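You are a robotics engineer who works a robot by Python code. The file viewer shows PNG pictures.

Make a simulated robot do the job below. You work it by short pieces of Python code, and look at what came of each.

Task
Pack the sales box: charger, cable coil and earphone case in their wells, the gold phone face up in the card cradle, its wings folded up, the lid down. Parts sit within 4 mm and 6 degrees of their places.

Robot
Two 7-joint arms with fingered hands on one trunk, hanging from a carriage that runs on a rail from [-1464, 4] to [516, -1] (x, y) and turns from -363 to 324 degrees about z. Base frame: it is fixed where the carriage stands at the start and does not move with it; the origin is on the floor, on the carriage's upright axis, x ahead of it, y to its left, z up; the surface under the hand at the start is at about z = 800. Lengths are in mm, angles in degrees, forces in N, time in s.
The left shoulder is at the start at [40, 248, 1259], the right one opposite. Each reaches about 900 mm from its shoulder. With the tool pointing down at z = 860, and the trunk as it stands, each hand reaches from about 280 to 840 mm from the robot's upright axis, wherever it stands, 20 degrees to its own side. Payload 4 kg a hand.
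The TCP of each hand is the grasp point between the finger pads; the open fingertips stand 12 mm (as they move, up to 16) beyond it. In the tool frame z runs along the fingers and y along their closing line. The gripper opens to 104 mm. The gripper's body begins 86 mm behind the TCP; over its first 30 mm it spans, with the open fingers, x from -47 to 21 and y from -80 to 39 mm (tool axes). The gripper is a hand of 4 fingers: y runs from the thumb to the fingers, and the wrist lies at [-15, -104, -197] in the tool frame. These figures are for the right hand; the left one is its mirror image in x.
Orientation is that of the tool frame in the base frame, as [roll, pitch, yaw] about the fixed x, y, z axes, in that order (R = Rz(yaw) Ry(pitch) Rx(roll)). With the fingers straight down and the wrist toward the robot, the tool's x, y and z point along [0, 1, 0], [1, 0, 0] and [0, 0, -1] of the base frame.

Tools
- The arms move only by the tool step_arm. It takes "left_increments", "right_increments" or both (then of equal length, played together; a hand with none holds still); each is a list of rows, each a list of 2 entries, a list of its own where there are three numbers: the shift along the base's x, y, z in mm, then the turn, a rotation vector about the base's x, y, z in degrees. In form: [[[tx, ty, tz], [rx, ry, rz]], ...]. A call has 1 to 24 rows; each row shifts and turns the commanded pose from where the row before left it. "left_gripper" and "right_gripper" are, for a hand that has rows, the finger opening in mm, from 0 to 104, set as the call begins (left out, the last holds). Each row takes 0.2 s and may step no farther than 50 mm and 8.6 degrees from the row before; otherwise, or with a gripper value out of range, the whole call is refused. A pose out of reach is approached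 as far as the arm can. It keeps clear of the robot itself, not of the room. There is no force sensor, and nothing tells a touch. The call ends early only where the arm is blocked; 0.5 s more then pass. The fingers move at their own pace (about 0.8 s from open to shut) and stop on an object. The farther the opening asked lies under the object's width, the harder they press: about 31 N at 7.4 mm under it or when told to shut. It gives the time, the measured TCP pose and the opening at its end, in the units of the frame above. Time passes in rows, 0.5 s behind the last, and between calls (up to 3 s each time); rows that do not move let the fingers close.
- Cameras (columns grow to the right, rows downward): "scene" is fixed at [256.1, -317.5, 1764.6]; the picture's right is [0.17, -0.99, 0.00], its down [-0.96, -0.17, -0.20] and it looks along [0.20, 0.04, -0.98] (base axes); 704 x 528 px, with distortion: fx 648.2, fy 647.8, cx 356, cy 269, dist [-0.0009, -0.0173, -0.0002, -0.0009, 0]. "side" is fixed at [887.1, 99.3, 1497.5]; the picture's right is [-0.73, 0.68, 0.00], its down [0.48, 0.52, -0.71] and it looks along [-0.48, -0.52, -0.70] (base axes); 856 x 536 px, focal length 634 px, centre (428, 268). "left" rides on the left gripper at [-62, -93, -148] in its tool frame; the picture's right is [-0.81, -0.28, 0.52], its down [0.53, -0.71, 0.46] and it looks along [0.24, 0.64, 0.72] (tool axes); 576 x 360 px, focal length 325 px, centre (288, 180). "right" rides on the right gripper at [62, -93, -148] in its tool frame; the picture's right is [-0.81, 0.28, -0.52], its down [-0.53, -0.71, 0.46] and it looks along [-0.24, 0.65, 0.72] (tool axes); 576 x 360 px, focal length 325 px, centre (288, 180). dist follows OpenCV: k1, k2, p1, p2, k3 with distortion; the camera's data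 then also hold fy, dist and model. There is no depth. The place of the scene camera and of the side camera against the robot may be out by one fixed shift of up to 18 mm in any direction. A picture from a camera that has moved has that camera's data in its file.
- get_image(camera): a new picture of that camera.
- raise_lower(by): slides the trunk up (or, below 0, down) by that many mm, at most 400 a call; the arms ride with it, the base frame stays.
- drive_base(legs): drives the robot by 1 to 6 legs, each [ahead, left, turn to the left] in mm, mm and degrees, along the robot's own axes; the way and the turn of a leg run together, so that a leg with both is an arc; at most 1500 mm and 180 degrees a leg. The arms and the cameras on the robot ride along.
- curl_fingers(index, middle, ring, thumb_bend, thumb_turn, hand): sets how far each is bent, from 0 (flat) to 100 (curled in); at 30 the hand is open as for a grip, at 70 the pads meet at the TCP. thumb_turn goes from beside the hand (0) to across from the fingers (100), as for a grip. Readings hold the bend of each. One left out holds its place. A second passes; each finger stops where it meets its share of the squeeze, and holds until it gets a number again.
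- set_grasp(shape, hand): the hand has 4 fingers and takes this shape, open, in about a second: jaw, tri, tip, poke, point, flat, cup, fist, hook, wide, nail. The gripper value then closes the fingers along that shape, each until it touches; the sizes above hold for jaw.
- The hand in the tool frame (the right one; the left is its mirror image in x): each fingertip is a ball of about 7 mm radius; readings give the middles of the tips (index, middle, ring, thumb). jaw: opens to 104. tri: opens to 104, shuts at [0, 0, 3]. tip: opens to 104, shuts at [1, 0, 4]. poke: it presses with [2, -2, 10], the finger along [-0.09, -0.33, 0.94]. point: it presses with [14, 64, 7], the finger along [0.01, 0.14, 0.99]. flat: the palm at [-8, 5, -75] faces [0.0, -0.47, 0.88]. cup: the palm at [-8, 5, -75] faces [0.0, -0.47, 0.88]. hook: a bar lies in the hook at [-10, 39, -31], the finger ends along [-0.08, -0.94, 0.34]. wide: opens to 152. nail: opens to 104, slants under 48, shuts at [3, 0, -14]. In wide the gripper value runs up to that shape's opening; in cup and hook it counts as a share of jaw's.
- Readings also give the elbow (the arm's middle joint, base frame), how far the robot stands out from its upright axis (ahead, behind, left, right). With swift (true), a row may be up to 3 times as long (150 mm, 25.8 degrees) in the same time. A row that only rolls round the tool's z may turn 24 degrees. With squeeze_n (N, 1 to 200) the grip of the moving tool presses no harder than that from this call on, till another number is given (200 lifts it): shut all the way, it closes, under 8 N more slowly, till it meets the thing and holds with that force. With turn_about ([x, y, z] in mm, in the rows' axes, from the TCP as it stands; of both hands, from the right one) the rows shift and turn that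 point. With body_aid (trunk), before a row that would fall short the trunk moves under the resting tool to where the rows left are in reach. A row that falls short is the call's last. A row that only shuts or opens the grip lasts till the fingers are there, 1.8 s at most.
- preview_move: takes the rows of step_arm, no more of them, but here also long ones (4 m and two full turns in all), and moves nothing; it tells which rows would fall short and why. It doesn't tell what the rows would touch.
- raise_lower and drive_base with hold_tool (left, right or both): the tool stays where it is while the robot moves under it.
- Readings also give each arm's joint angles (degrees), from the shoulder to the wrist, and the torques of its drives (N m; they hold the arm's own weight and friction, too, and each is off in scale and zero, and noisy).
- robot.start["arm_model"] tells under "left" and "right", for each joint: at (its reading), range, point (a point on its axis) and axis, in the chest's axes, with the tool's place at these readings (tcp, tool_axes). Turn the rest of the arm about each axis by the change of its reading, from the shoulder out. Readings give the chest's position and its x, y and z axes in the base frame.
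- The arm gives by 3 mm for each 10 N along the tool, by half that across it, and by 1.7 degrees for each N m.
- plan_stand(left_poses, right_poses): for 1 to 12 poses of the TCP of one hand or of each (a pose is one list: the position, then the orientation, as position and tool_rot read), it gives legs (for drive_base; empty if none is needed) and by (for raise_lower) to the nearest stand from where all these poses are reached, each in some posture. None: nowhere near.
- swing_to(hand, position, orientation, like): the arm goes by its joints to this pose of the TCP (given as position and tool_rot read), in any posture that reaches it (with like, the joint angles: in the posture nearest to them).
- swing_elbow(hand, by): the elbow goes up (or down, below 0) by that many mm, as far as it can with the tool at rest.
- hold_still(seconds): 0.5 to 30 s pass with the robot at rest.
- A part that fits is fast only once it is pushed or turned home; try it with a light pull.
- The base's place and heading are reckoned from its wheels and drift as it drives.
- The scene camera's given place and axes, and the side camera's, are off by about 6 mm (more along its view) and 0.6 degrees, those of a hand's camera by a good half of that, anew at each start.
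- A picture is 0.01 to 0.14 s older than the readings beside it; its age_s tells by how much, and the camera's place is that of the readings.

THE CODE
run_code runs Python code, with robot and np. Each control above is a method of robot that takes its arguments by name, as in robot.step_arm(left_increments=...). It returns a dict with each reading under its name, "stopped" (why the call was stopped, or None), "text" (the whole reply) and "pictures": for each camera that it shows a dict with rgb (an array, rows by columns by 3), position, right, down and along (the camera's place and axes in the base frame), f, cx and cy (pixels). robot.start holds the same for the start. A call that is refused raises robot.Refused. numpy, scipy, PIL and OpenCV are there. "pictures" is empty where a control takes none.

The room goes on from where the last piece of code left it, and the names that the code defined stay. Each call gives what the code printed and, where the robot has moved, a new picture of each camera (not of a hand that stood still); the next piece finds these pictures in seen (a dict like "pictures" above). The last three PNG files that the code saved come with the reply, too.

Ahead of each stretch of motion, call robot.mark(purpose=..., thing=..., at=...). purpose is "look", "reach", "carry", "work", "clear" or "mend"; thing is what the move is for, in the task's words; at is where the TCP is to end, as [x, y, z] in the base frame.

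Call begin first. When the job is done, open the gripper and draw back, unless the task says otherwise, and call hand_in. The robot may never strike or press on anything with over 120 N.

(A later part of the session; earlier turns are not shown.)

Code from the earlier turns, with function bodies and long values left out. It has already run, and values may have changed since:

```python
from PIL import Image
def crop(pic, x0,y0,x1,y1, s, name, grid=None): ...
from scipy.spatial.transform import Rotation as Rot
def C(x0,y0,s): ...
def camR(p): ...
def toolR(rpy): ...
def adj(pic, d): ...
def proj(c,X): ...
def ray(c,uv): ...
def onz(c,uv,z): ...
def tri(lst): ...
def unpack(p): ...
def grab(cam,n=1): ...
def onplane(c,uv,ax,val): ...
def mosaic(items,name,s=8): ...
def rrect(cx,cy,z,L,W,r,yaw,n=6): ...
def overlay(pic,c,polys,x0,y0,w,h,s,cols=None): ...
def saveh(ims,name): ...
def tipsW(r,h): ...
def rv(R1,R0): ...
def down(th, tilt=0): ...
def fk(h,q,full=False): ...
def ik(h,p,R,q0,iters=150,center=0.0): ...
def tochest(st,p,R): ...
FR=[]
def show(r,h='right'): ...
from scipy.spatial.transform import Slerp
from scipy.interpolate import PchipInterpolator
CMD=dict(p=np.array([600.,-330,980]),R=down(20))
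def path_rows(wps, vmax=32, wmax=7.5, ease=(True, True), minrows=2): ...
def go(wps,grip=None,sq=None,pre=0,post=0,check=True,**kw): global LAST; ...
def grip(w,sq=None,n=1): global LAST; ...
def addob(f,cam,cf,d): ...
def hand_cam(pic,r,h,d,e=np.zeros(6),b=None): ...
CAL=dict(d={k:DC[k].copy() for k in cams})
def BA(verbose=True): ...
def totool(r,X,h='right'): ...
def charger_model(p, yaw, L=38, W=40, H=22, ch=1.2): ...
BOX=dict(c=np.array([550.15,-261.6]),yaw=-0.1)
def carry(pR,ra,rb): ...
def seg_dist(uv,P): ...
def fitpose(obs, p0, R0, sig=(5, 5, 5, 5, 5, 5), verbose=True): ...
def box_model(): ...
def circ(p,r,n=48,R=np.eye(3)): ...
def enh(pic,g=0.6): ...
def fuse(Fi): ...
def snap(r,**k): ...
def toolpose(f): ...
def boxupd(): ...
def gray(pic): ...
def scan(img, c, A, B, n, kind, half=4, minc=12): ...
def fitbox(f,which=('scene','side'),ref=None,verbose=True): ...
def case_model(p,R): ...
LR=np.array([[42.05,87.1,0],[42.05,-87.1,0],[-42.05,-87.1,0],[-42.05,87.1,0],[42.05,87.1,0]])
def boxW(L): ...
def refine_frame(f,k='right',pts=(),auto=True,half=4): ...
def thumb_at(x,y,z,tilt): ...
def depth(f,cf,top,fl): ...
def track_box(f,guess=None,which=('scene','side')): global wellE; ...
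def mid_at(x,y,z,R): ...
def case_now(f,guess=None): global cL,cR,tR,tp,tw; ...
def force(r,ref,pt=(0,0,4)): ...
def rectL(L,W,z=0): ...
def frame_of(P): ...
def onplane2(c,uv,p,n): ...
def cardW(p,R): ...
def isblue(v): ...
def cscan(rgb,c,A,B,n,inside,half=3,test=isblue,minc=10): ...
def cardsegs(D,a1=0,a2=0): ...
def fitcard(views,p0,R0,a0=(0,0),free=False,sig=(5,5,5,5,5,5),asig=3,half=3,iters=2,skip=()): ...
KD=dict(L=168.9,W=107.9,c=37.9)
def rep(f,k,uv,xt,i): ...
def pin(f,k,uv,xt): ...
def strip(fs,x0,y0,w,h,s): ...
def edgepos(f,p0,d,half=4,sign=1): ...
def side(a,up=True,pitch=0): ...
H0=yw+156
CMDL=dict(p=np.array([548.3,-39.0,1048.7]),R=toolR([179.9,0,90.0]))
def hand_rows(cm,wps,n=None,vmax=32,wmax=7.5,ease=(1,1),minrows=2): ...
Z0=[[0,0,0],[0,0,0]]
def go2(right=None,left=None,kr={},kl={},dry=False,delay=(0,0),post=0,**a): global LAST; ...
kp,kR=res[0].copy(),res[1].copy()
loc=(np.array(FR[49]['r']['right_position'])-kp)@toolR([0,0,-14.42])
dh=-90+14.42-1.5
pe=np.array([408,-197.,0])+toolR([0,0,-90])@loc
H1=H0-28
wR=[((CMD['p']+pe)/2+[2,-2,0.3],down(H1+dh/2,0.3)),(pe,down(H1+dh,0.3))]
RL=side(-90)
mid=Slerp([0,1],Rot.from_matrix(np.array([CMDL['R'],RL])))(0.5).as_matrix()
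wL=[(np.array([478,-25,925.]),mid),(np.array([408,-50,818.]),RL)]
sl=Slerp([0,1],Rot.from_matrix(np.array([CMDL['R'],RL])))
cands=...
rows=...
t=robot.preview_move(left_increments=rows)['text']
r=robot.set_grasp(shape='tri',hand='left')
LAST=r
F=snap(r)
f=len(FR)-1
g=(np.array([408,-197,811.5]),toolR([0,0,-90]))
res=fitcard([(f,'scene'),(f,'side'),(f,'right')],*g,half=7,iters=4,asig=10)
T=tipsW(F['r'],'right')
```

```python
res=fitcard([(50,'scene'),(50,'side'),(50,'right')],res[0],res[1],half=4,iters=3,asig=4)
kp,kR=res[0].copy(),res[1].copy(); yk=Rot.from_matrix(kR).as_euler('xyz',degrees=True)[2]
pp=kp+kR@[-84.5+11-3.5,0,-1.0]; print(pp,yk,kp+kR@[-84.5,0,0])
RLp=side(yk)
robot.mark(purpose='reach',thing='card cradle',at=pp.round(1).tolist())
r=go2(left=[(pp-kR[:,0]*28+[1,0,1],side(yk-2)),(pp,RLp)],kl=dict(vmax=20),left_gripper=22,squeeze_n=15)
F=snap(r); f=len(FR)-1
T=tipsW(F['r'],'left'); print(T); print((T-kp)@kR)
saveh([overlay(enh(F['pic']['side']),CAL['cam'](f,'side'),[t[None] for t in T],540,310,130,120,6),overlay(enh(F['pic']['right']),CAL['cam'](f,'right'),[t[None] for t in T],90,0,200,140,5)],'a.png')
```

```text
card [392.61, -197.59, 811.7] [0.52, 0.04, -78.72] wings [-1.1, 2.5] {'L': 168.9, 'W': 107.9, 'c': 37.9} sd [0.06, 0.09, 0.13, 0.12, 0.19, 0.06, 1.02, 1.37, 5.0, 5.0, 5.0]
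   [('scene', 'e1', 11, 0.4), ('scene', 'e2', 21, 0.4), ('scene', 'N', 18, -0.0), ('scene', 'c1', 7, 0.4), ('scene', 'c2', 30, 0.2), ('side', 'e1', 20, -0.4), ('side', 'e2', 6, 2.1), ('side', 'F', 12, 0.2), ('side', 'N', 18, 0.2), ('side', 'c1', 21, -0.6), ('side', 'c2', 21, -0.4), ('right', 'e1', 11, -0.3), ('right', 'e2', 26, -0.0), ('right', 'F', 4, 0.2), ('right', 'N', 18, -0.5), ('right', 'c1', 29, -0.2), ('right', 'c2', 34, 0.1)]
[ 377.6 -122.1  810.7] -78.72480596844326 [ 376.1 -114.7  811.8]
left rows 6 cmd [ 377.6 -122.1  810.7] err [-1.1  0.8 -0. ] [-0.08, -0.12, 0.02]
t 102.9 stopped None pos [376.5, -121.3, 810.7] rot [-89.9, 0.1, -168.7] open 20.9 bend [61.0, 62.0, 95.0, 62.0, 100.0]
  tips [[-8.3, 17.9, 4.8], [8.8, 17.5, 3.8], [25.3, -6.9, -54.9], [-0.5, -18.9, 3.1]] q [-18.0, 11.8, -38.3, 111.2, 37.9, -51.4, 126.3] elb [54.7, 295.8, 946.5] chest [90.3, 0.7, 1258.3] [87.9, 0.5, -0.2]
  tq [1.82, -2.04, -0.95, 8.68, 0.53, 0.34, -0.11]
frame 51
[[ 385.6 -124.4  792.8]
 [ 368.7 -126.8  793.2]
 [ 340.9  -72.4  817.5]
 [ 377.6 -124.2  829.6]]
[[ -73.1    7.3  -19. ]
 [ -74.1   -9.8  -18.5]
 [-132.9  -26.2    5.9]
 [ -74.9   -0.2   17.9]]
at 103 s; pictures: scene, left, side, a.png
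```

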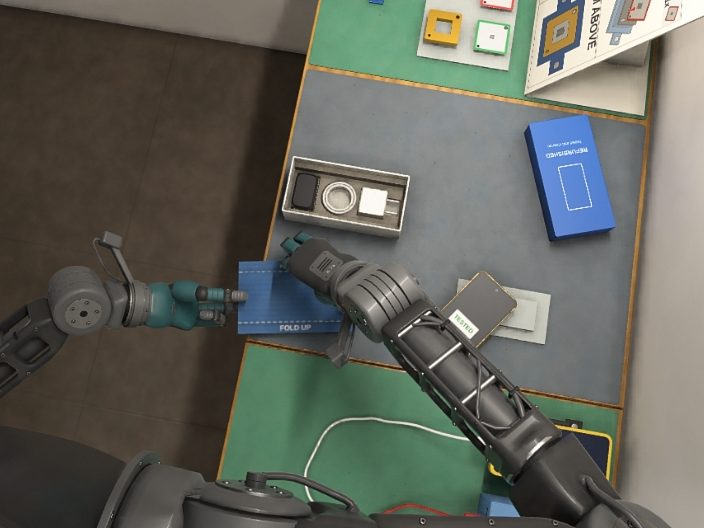

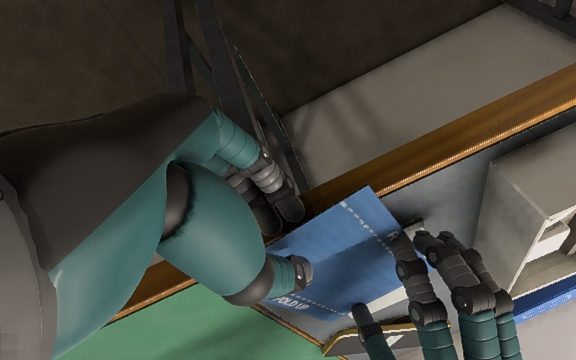

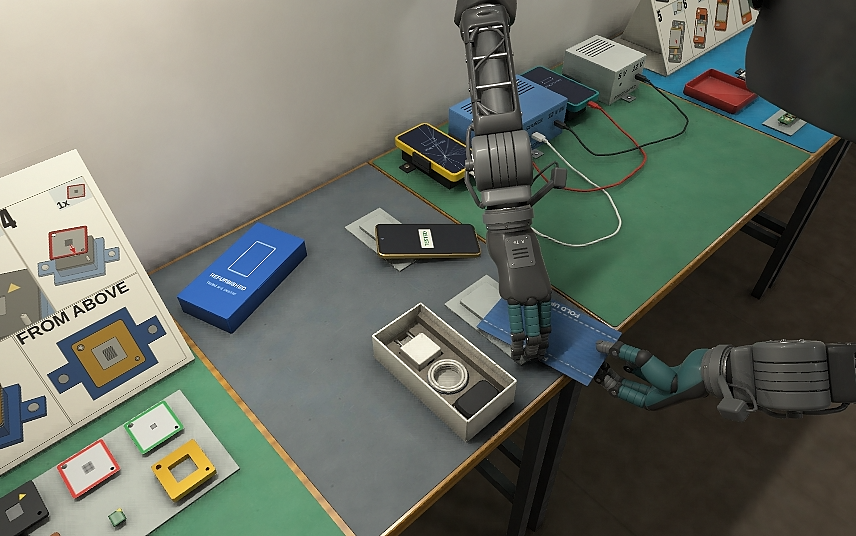

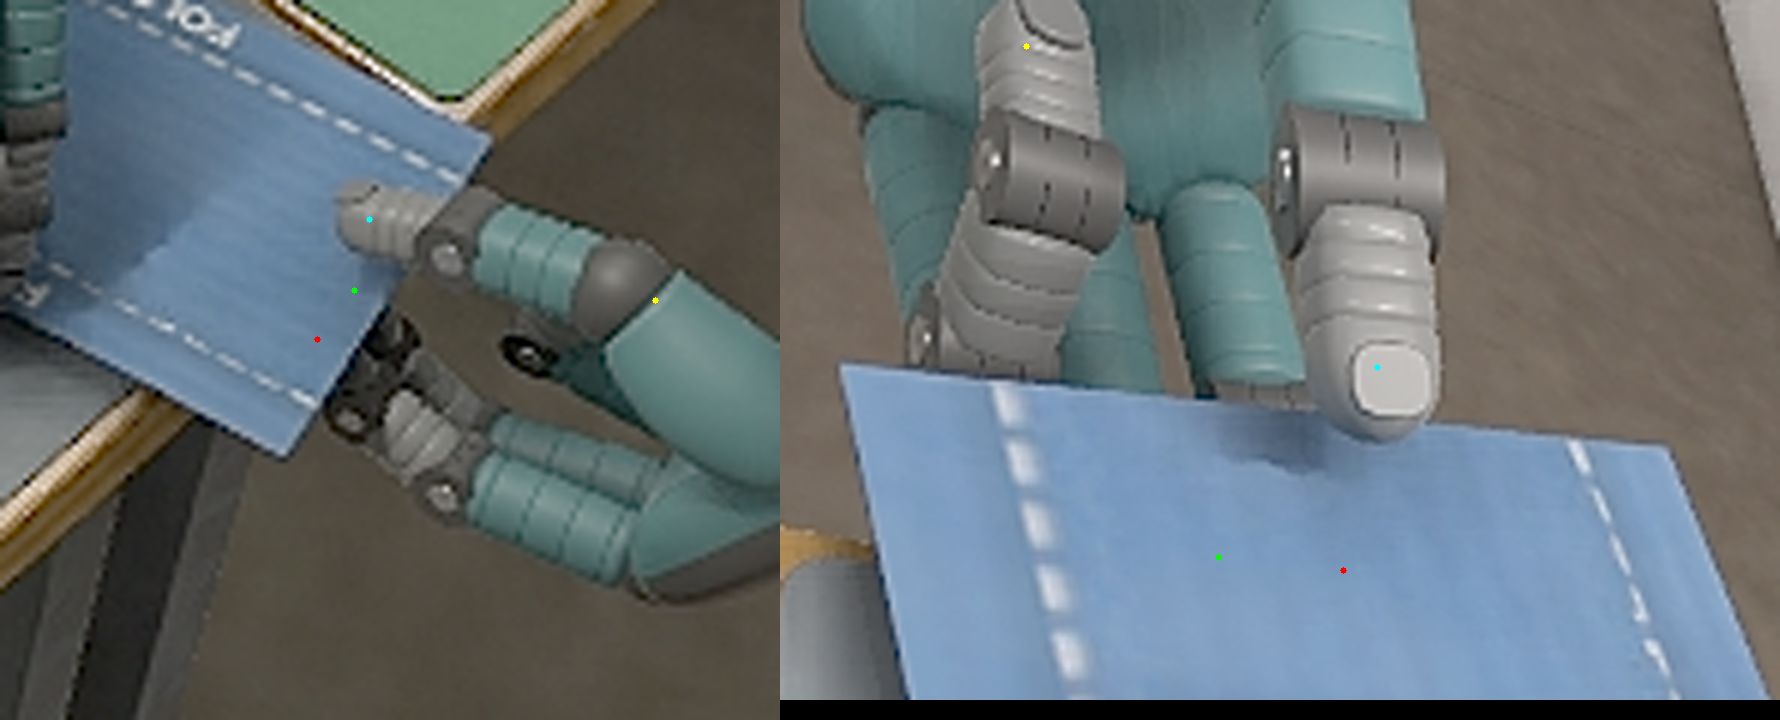

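```python
r=robot.step_arm(left_increments=[Z0],left_gripper=0,squeeze_n=15); LAST=r; show(r,'left')
F=snap(r); f=len(FR)-1
res=fitcard([(f,'scene'),(f,'side'),(f,'right')],kp,kR,half=4,iters=3,asig=4)
T=tipsW(F['r'],'left'); print(T); print((T-res[0])@res[1])
saveh([overlay(enh(F['pic']['side']),CAL['cam'](f,'side'),[t[None] for t in T],540,310,130,120,6),overlay(enh(F['pic']['right']),CAL['cam'](f,'right'),[t[None] for t in T],90,0,200,140,5)],'a.png')
```

```text
t 104.2 stopped None pos [376.6, -121.8, 810.7] rot [-89.8, 0.1, -168.8] open 0.1 bend [70.0, 71.0, 96.0, 69.0, 100.0]
  tips [[-8.3, 4.3, 4.6], [7.9, 4.9, 3.7], [25.4, -6.8, -56.9], [-0.4, -6.9, 2.4]] q [-18.0, 11.8, -38.3, 111.2, 37.8, -51.4, 126.4] elb [54.7, 295.8, 946.5] chest [90.4, 0.7, 1258.3] [87.9, 0.5, -0.2]
  tq [2.43, -2.4, -1.01, 8.77, 0.47, 0.32, -0.09]
frame 52
card [392.99, -197.55, 811.64] [0.31, -0.16, -79.0] wings [0.1, 4.4] {'L': 168.9, 'W': 107.9, 'c': 37.9} sd [0.06, 0.11, 0.13, 0.12, 0.18, 0.06, 0.97, 1.26, 5.0, 5.0, 5.0]
   [('scene', 'e1', 11, 0.4), ('scene', 'e2', 21, 0.8), ('scene', 'N', 14, -0.2), ('scene', 'c1', 6, 0.5), ('scene', 'c2', 30, 0.4), ('side', 'e1', 20, -0.2), ('side', 'e2', 6, 2.2), ('side', 'F', 12, -0.2), ('side', 'N', 12, -0.2), ('side', 'c1', 21, -0.2), ('side', 'c2', 21, 0.0), ('right', 'e1', 13, -0.3), ('right', 'e2', 26, -0.2), ('right', 'F', 4, 1.1), ('right', 'N', 13, 0.5), ('right', 'c1', 29, -0.2), ('right', 'c2', 34, -0.2)]
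[[ 385.6 -124.7  806.4]
 [ 369.6 -127.   805.8]
 [ 340.6  -70.9  817.3]
 [ 377.4 -124.1  817.6]]
[[ -72.9    6.7   -5. ]
 [ -73.8   -9.5   -5.6]
 [-134.3  -27.2    6.1]
 [ -75.1   -1.2    6.2]]
at 104 s; pictures: scene, left, side, a.png
```

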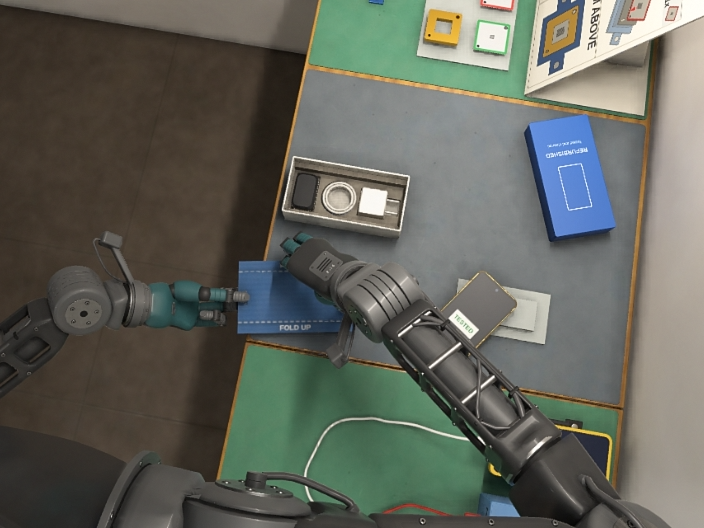

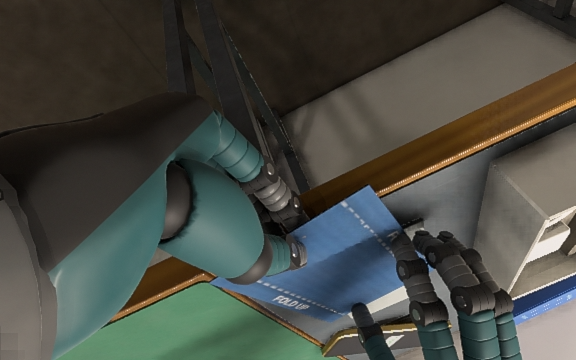

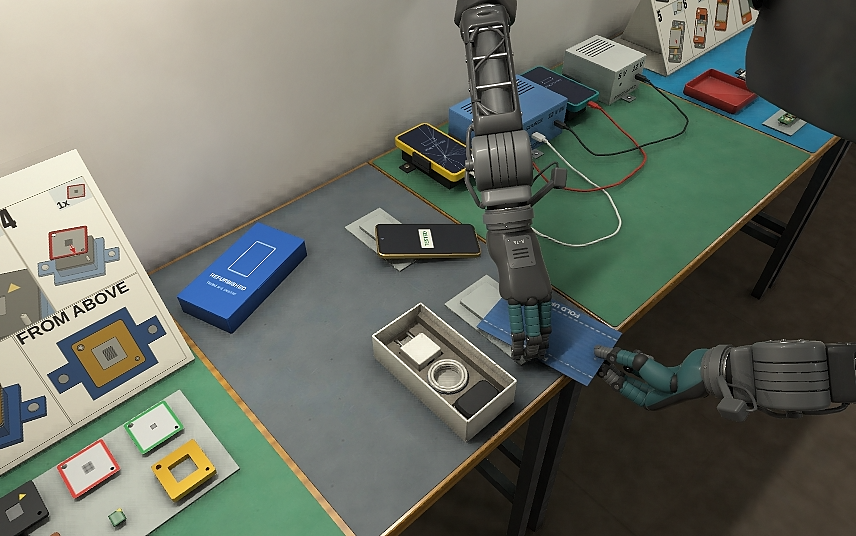

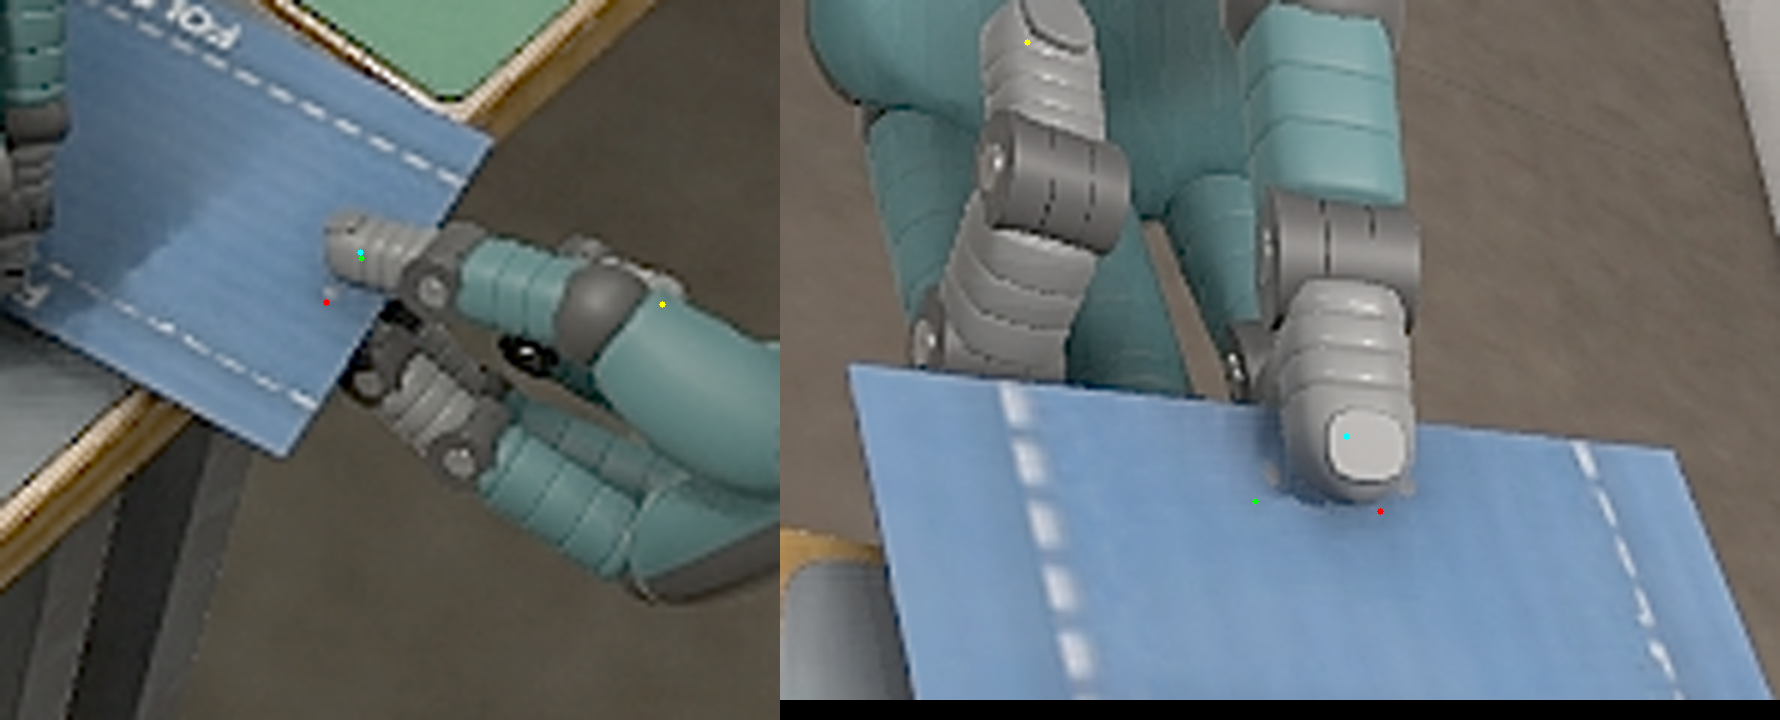

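```python
kp52,kR52=res[0].copy(),res[1].copy()
robot.mark(purpose='carry',thing='card cradle',at=[551.5,-146.0,846.0])
wR=[(CMD['p']+[4,-3,45],down(52,0)),(np.array([470,-240,915.]),down(25,0)),(np.array([551.5,-235,925.]),down(0,0))]
wL=[(CMDL['p']+[0,0,30],CMDL['R']),(CMDL['p']+[12,-2,52],side(yk-1))]
r=go2(wR,wL,kr=dict(vmax=26),kl=dict(vmax=10),delay=(0,3),right_gripper=120)
F=snap(r); f=len(FR)-1
def carryL(pR,ra,rb):
    Ra=toolR(ra['left_tool_rot']); Rb=toolR(rb['left_tool_rot']); D=Rb@Ra.T
    return D@(pR[0]-np.array(ra['left_position']))+np.array(rb['left_position']), D@pR[1]
g=carryL((kp52,kR52),FR[52]['r'],F['r']); print(g[0])
saveh([overlay(enh(F['pic']['side']),CAL['cam'](f,'side'),[np.array(s)@g[1].T+g[0] for s in cardsegs(KD).values()],450,240,200,160,5),overlay(F['pic']['scene'],CAL['cam'](f,'scene'),[np.array(s)@g[1].T+g[0] for s in cardsegs(KD).values()],210,230,160,120,5)],'a.png')
```

```text
right rows 11 cmd [ 551.5 -235.   925. ] err [ 2.  -0.6  0.2] [0.1, 0.1, 0.1]
t 106.8 stopped None pos [553.5, -235.6, 925.2] rot [-179.9, -0.1, 90.1] open 120.4 bend [26.0, 26.0, 25.0, 1.0, 98.0]
  tips [[6.2, 67.0, -2.4], [-11.0, 66.5, 0.1], [-27.8, 67.4, -4.8], [0.0, -67.2, -3.9]] q [14.6, 54.4, -32.0, 129.3, 26.6, -77.3, 50.7] elb [209.5, -502.9, 1070.4] chest [90.2, -1.2, 1260.1] [87.8, 0.6, -0.2]
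  tq [9.96, 7.67, 6.44, 5.3, -0.61, 0.54, -0.02]
left rows 11 cmd [ 389.6 -124.1  862.7] err [-2.2  2.5 -0.6] [-0.08, -0.12, -0.08]
t 106.8 stopped None pos [387.4, -121.6, 862.1] rot [-89.9, 0.1, -169.8] open 0.1 bend [70.0, 71.0, 100.0, 70.0, 100.0]
  tips [[-8.0, 2.9, 4.3], [7.7, 4.1, 3.1], [25.3, -5.0, -65.8], [-0.4, -6.9, 2.4]] q [-13.7, 13.6, -40.2, 118.1, 36.4, -57.8, 134.5] elb [76.3, 303.2, 945.1] chest [90.2, -1.2, 1260.1] [87.8, 0.6, -0.2]
  tq [3.27, -2.34, -0.31, 8.52, 0.56, 0.44, -0.16]
frame 53
[ 402.5 -197.6  862.9]
at 107 s; pictures: scene, right, left, side, a.png
```

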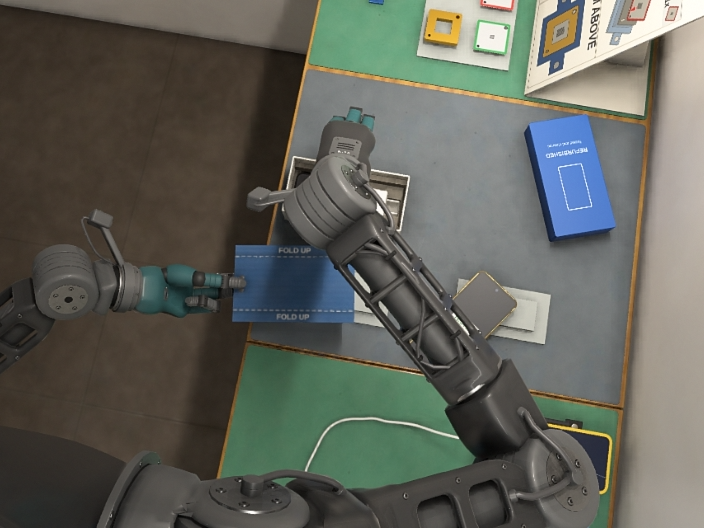

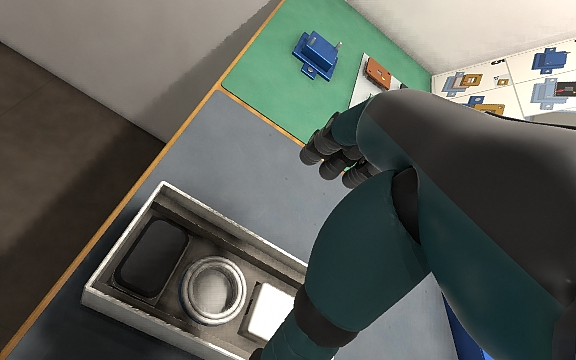

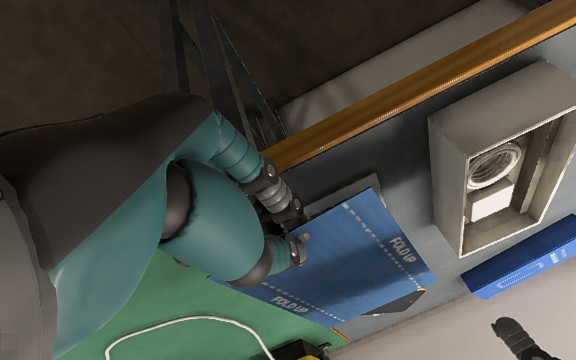

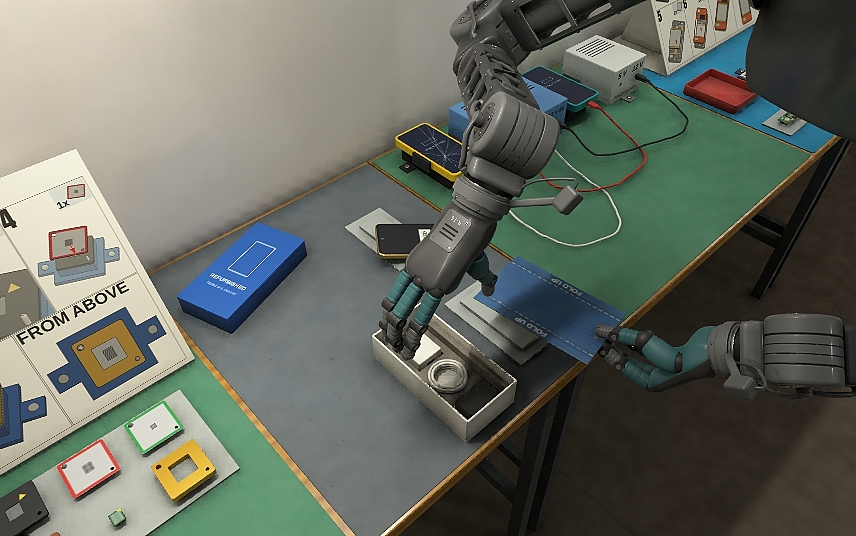

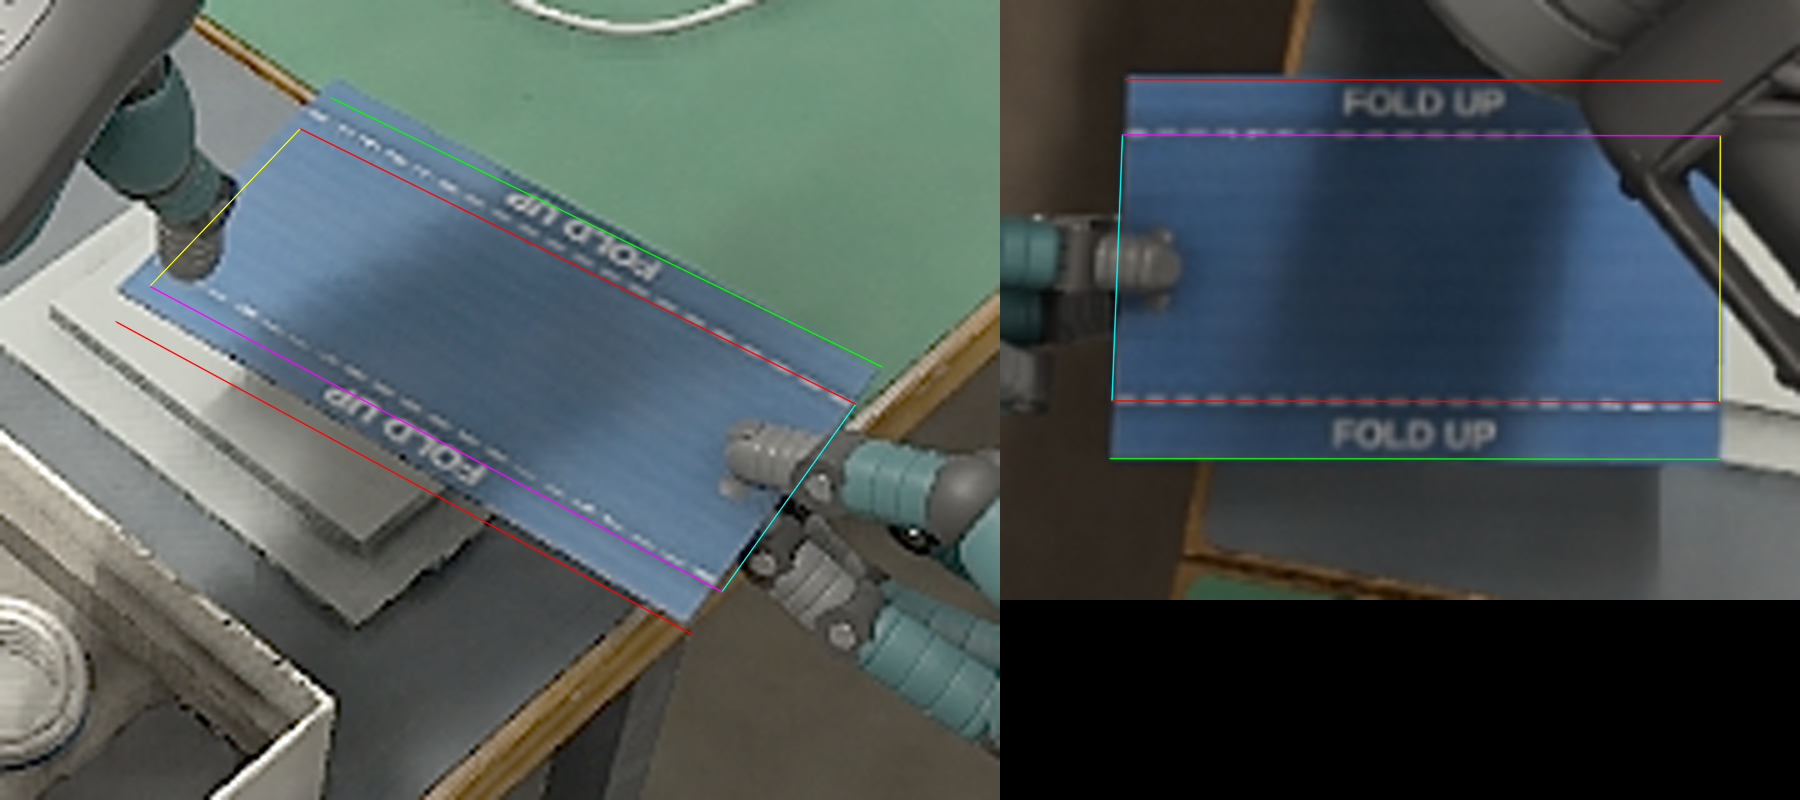

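```python
g2=(g[0]+[0,0,5],g[1]@toolR([2.5,-2.8,0]))
res=fitcard([(53,'scene'),(53,'side')],*g2,half=4,iters=4,asig=2)
res_l=fitcard([(53,'left')],res[0],res[1],half=4,iters=3,asig=2)
print(fitcard([(52,'left')],kp52,kR52,half=4,iters=3,asig=2)[0])
track_box(53); print(BOX)
T=tipsW(FR[53]['r'],'left'); print((T-res[0])@res[1])
saveh([overlay(enh(FR[53]['pic']['side']),CAL['cam'](53,'side'),[np.array(s)@res[1].T+res[0] for s in cardsegs(KD).values()],450,240,200,160,4),overlay(FR[53]['pic']['left'],CAL['cam'](53,'left'),[np.array(s)@res[1].T+res[0] for s in cardsegs(KD).values()]+[boxW(LR)],200,50,376,310,2)],'a.png')
```

```text
card [401.73, -198.82, 867.05] [2.48, -2.36, -80.85] wings [-2.2, 0.4] {'L': 168.9, 'W': 107.9, 'c': 37.9} sd [0.07, 0.12, 0.14, 0.12, 0.2, 0.08, 1.21, 0.97, 5.0, 5.0, 5.0]
   [('scene', 'e1', 14, -0.6), ('scene', 'e2', 22, 0.3), ('scene', 'F', 9, -0.0), ('scene', 'N', 14, -0.3), ('scene', 'c1', 21, 0.2), ('scene', 'c2', 40, -0.2), ('side', 'e1', 23, -0.4), ('side', 'e2', 24, 0.0), ('side', 'F', 9, 0.4), ('side', 'N', 11, -0.1), ('side', 'c1', 26, 0.1), ('side', 'c2', 38, -0.2)]
card [400.04, -198.67, 868.23] [2.25, -2.66, -80.6] wings [0.3, 0.6] {'L': 168.9, 'W': 107.9, 'c': 37.9} sd [0.11, 1.04, 0.39, 0.16, 0.4, 0.1, 1.96, 0.93, 5.0, 5.0, 5.0]
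   [('left', 'e1', 29, 0.1), ('left', 'e2', 27, 0.0), ('left', 'F', 16, 0.1), ('left', 'N', 8, -0.1), ('left', 'c1', 37, -0.1), ('left', 'c2', 33, -0.0)]
card [391.58, -197.22, 814.17] [-0.05, -0.34, -78.69] wings [-0.0, 1.3] {'L': 168.9, 'W': 107.9, 'c': 37.9} sd [0.18, 1.22, 0.48, 0.19, 0.5, 0.14, 1.98, 1.08, 5.0, 5.0, 5.0]
   [('left', 'e1', 16, 0.0), ('left', 'e2', 19, -0.0), ('left', 'F', 12, 0.0), ('left', 'N', 8, -0.0), ('left', 'c1', 20, -0.2), ('left', 'c2', 34, -0.0)]
[ 391.6 -197.2  814.2]
pose [551.43, -245.54, 845.19] [0.0, 0.0, -0.08] sd [0.05, 0.06, 0.01, 0.01, 0.01, 0.06] rms 1.28
{'c': array([ 551.5, -245.5]), 'yaw': -0.05164727834369125, 'z': np.float64(845.192699648401)}
[[ -74.6    6.    -5. ]
 [ -75.6   -9.7   -5.5]
 [-143.7  -28.1    7. ]
 [ -76.    -1.2    5.1]]
at 107 s; pictures: a.png
```

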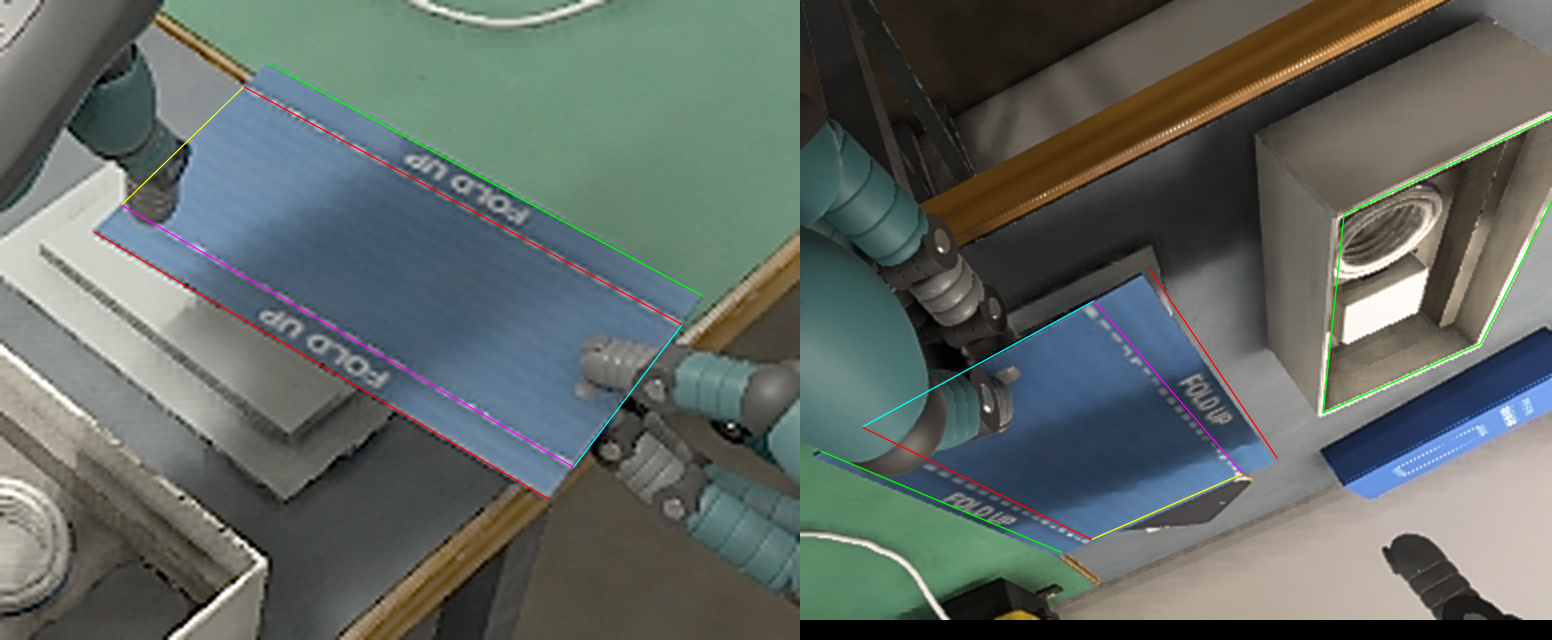

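```python
kp53,kR53=res[0].copy(),toolR([2.4,-2.5,-80.8])
tp=np.array([551.5,-222.0,848.3]); tR=toolR([0,0,-90.05])
D=tR@kR53.T
pm=np.array(FR[53]['r']['left_position']); e=pm-CMDL['p']
pL=D@(pm-kp53)+tp-e*0.6; RLt=D@CMDL['R']; print(pL)
slr=Slerp([0,1],Rot.from_matrix(np.array([CMDL['R'],RLt])))
wL=[(np.array([480,-135,865.]),slr(.6).as_matrix()),(pL+[-4,1.5,11],slr(.98).as_matrix()),(pL,RLt)]
robot.mark(purpose='carry',thing='card cradle',at=(pL-[0,0,2.4]).round(1).tolist())
r=go2(left=wL,kl=dict(vmax=22))
F=snap(r); f=len(FR)-1
res=fitcard([(f,'scene'),(f,'side'),(f,'right')],tp,tR,half=6,iters=4,asig=3)
T=tipsW(F['r'],'left'); print(T); print((T-res[0])@res[1])
saveh([overlay(enh(F['pic']['side']),CAL['cam'](f,'side'),[np.array(s)@res[1].T+res[0] for s in cardsegs(KD).values()],355,290,220,180,4),overlay(F['pic']['right'],CAL['cam'](f,'right'),[np.array(s)@res[1].T+res[0] for s in cardsegs(KD).values()],0,120,330,240,3)],'a.png')
```

```text
[ 551.  -144.8  847.2]
left rows 10 cmd [ 551.  -144.8  847.2] err [-2.3  0.  -0.4] [-0.05, 0.05, -0.22]
t 109.2 stopped None pos [548.7, -144.8, 846.8] rot [-92.5, -2.4, -179.2] open 0.1 bend [70.0, 71.0, 100.0, 70.0, 100.0]
  tips [[-8.0, 2.9, 4.3], [10.1, 4.3, 4.4], [24.9, -4.1, -65.9], [-0.4, -6.9, 2.4]] q [23.6, 11.1, -48.0, 84.5, 64.6, -59.7, 126.9] elb [280.1, 290.6, 972.8] chest [90.4, -1.2, 1260.0] [87.9, 0.6, -0.2]
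  tq [11.56, -2.77, 3.31, 8.27, 0.51, 0.34, -0.05]
frame 54
card [552.41, -222.4, 850.86] [0.13, -1.77, -88.26] wings [0.3, 1.7] {'L': 168.9, 'W': 107.9, 'c': 37.9} sd [0.05, 0.11, 0.14, 0.13, 0.21, 0.06, 1.06, 1.58, 5.0, 5.0, 5.0]
   [('scene', 'e1', 16, 0.2), ('scene', 'e2', 4, 0.5), ('scene', 'F', 14, -0.2), ('scene', 'N', 8, -0.6), ('scene', 'c1', 14, 0.1), ('side', 'e1', 22, 0.3), ('side', 'e2', 6, 0.1), ('side', 'F', 2, -3.2), ('side', 'N', 14, -0.2), ('side', 'c1', 28, -0.4), ('side', 'c2', 38, -0.0), ('right', 'e1', 23, 0.1), ('right', 'e2', 14, -0.2), ('right', 'N', 14, 0.4), ('right', 'c1', 36, -0.4), ('right', 'c2', 27, 0.1)]
[[ 556.6 -148.9  843.4]
 [ 538.5 -149.2  842.7]
 [ 523.2  -79.5  854.8]
 [ 549.4 -147.5  853.6]]
[[ -73.6    6.4   -5.2]
 [ -73.9  -11.7   -5.8]
 [-143.5  -24.8    8.4]
 [ -74.8   -0.7    5. ]]
at 109 s; pictures: scene, left, side, a.png
```

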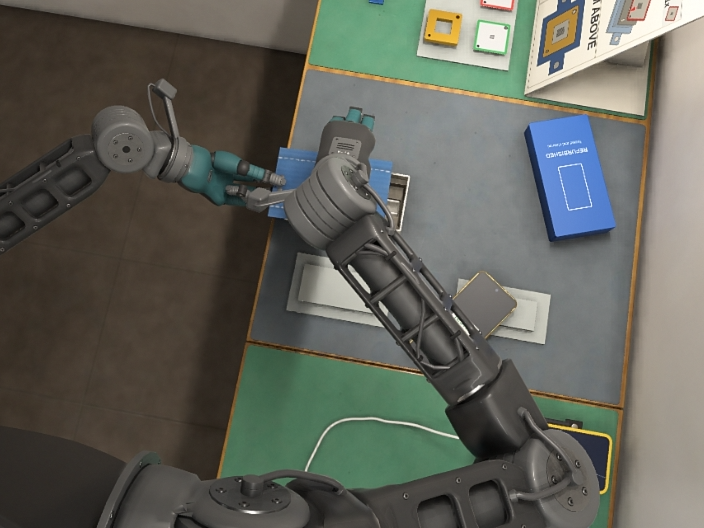

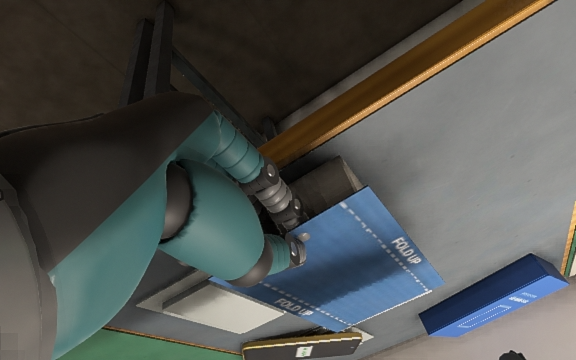

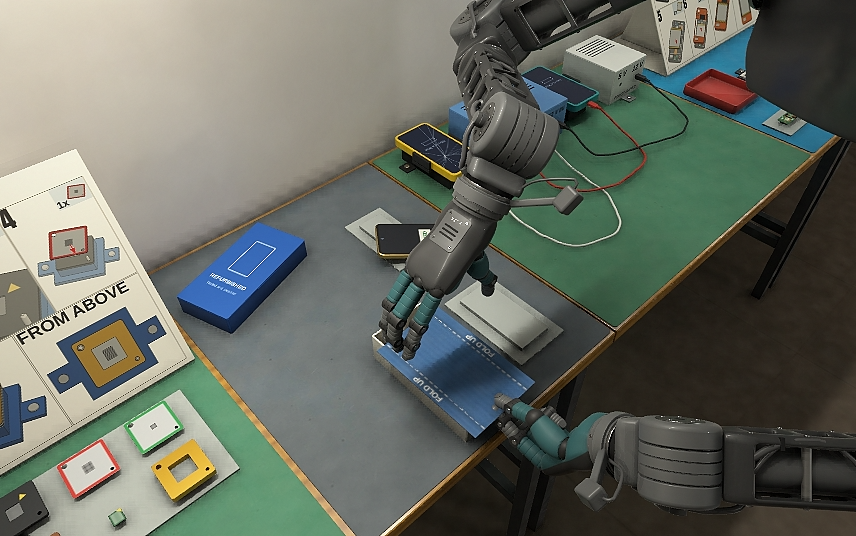

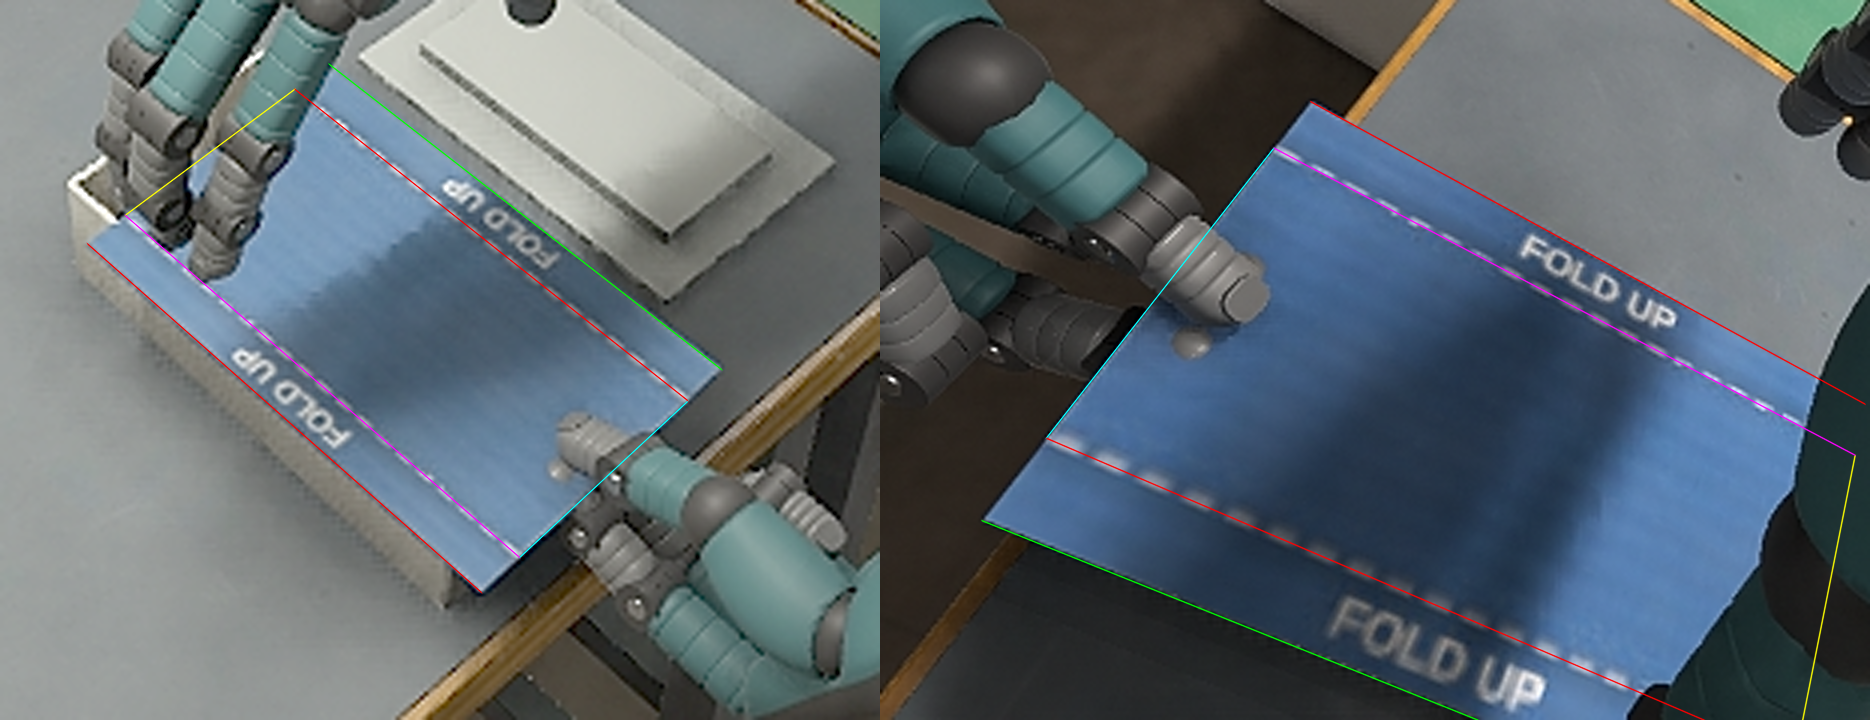

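```python
kp,kR=res[0].copy(),res[1].copy()
pin_=kp+kR@[-74,0,0]; print(pin_)
tR=toolR([0,-0.3,-90.05]); D=tR@kR.T
tgt=np.array([551.5,pin_[1]+0.7,845.9])
pL=D@(CMDL['p']-pin_)+tgt; RLt=D@CMDL['R']
r=go2(left=[(pL,RLt)])
robot.mark(purpose='clear',thing='card cradle',at=(pL+[0,75,5]).round(1).tolist())
r=go2(left=[(pL+[0,22,1],RLt),(pL+[0,75,5],RLt)],kl=dict(vmax=26),delay=(0,3),left_gripper=24)
F=snap(r); f=len(FR)-1
res=fitcard([(f,'scene'),(f,'side'),(f,'right')],np.array([551.5,-221.7,846]),tR,half=6,iters=4,asig=6)
saveh([overlay(enh(F['pic']['side']),CAL['cam'](f,'side'),[np.array(s)@res[1].T+res[0] for s in cardsegs(KD).values()]+[boxW(LR)],355,290,220,180,4),overlay(F['pic']['right'],CAL['cam'](f,'right'),[np.array(s)@res[1].T+res[0] for s in cardsegs(KD).values()],0,120,330,240,3)],'a.png')
```

```text
[ 550.2 -148.5  848.6]
left rows 2 cmd [ 552.5 -144.1  844.7] err [-1.1  0.9  1.2] [-0.21, 0.1, 0.11]
t 110.0 stopped None pos [551.4, -143.2, 845.9] rot [-93.8, -2.6, 179.4] open 0.1 bend [70.0, 71.0, 100.0, 70.0, 100.0]
  tips [[-8.0, 2.9, 4.3], [10.1, 4.3, 4.4], [24.9, -4.1, -65.9], [-0.4, -6.9, 2.4]] q [24.9, 10.8, -48.4, 83.1, 65.1, -61.5, 125.9] elb [283.6, 284.9, 974.4] chest [90.4, -1.1, 1260.0] [87.9, 0.5, -0.2]
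  tq [12.5, -2.79, 3.07, 7.43, 0.68, 0.14, -0.17]
left rows 8 cmd [552.5 -69.1 849.7] err [-0.5  0.5  1.8] [-0.21, 0.1, 0.01]
t 113.0 stopped None pos [552.0, -68.6, 851.5] rot [-93.8, -2.6, 179.3] open 24.5 bend [61.0, 60.0, 95.0, 60.0, 100.0]
  tips [[-9.1, 19.1, 3.4], [9.4, 19.7, 4.0], [25.3, -6.9, -56.2], [-0.4, -20.1, 2.8]] q [21.6, 19.9, -43.5, 90.3, 70.5, -64.8, 122.4] elb [267.7, 338.8, 977.6] chest [90.4, -1.2, 1260.0] [87.9, 0.6, -0.2]
  tq [12.3, -0.84, 3.48, 7.25, 0.73, 0.28, -0.13]
frame 55
card [552.56, -222.07, 847.18] [0.35, -0.19, -89.2] wings [0.7, 2.1] {'L': 168.9, 'W': 107.9, 'c': 37.9} sd [0.05, 0.1, 0.14, 0.12, 0.21, 0.06, 1.11, 1.65, 5.0, 5.0, 5.0]
   [('scene', 'e1', 16, 0.4), ('scene', 'e2', 4, 0.5), ('scene', 'F', 13, -0.2), ('scene', 'N', 13, -0.6), ('scene', 'c1', 14, 0.2), ('side', 'e1', 21, 0.2), ('side', 'e2', 7, 0.0), ('side', 'F', 5, -0.4), ('side', 'N', 18, -0.2), ('side', 'c1', 30, -0.4), ('side', 'c2', 39, 0.0), ('right', 'e1', 23, 0.0), ('right', 'e2', 14, -0.2), ('right', 'N', 18, 0.9), ('right', 'c1', 37, -0.5), ('right', 'c2', 28, 0.0)]
at 113 s; pictures: scene, left, side, a.png
```

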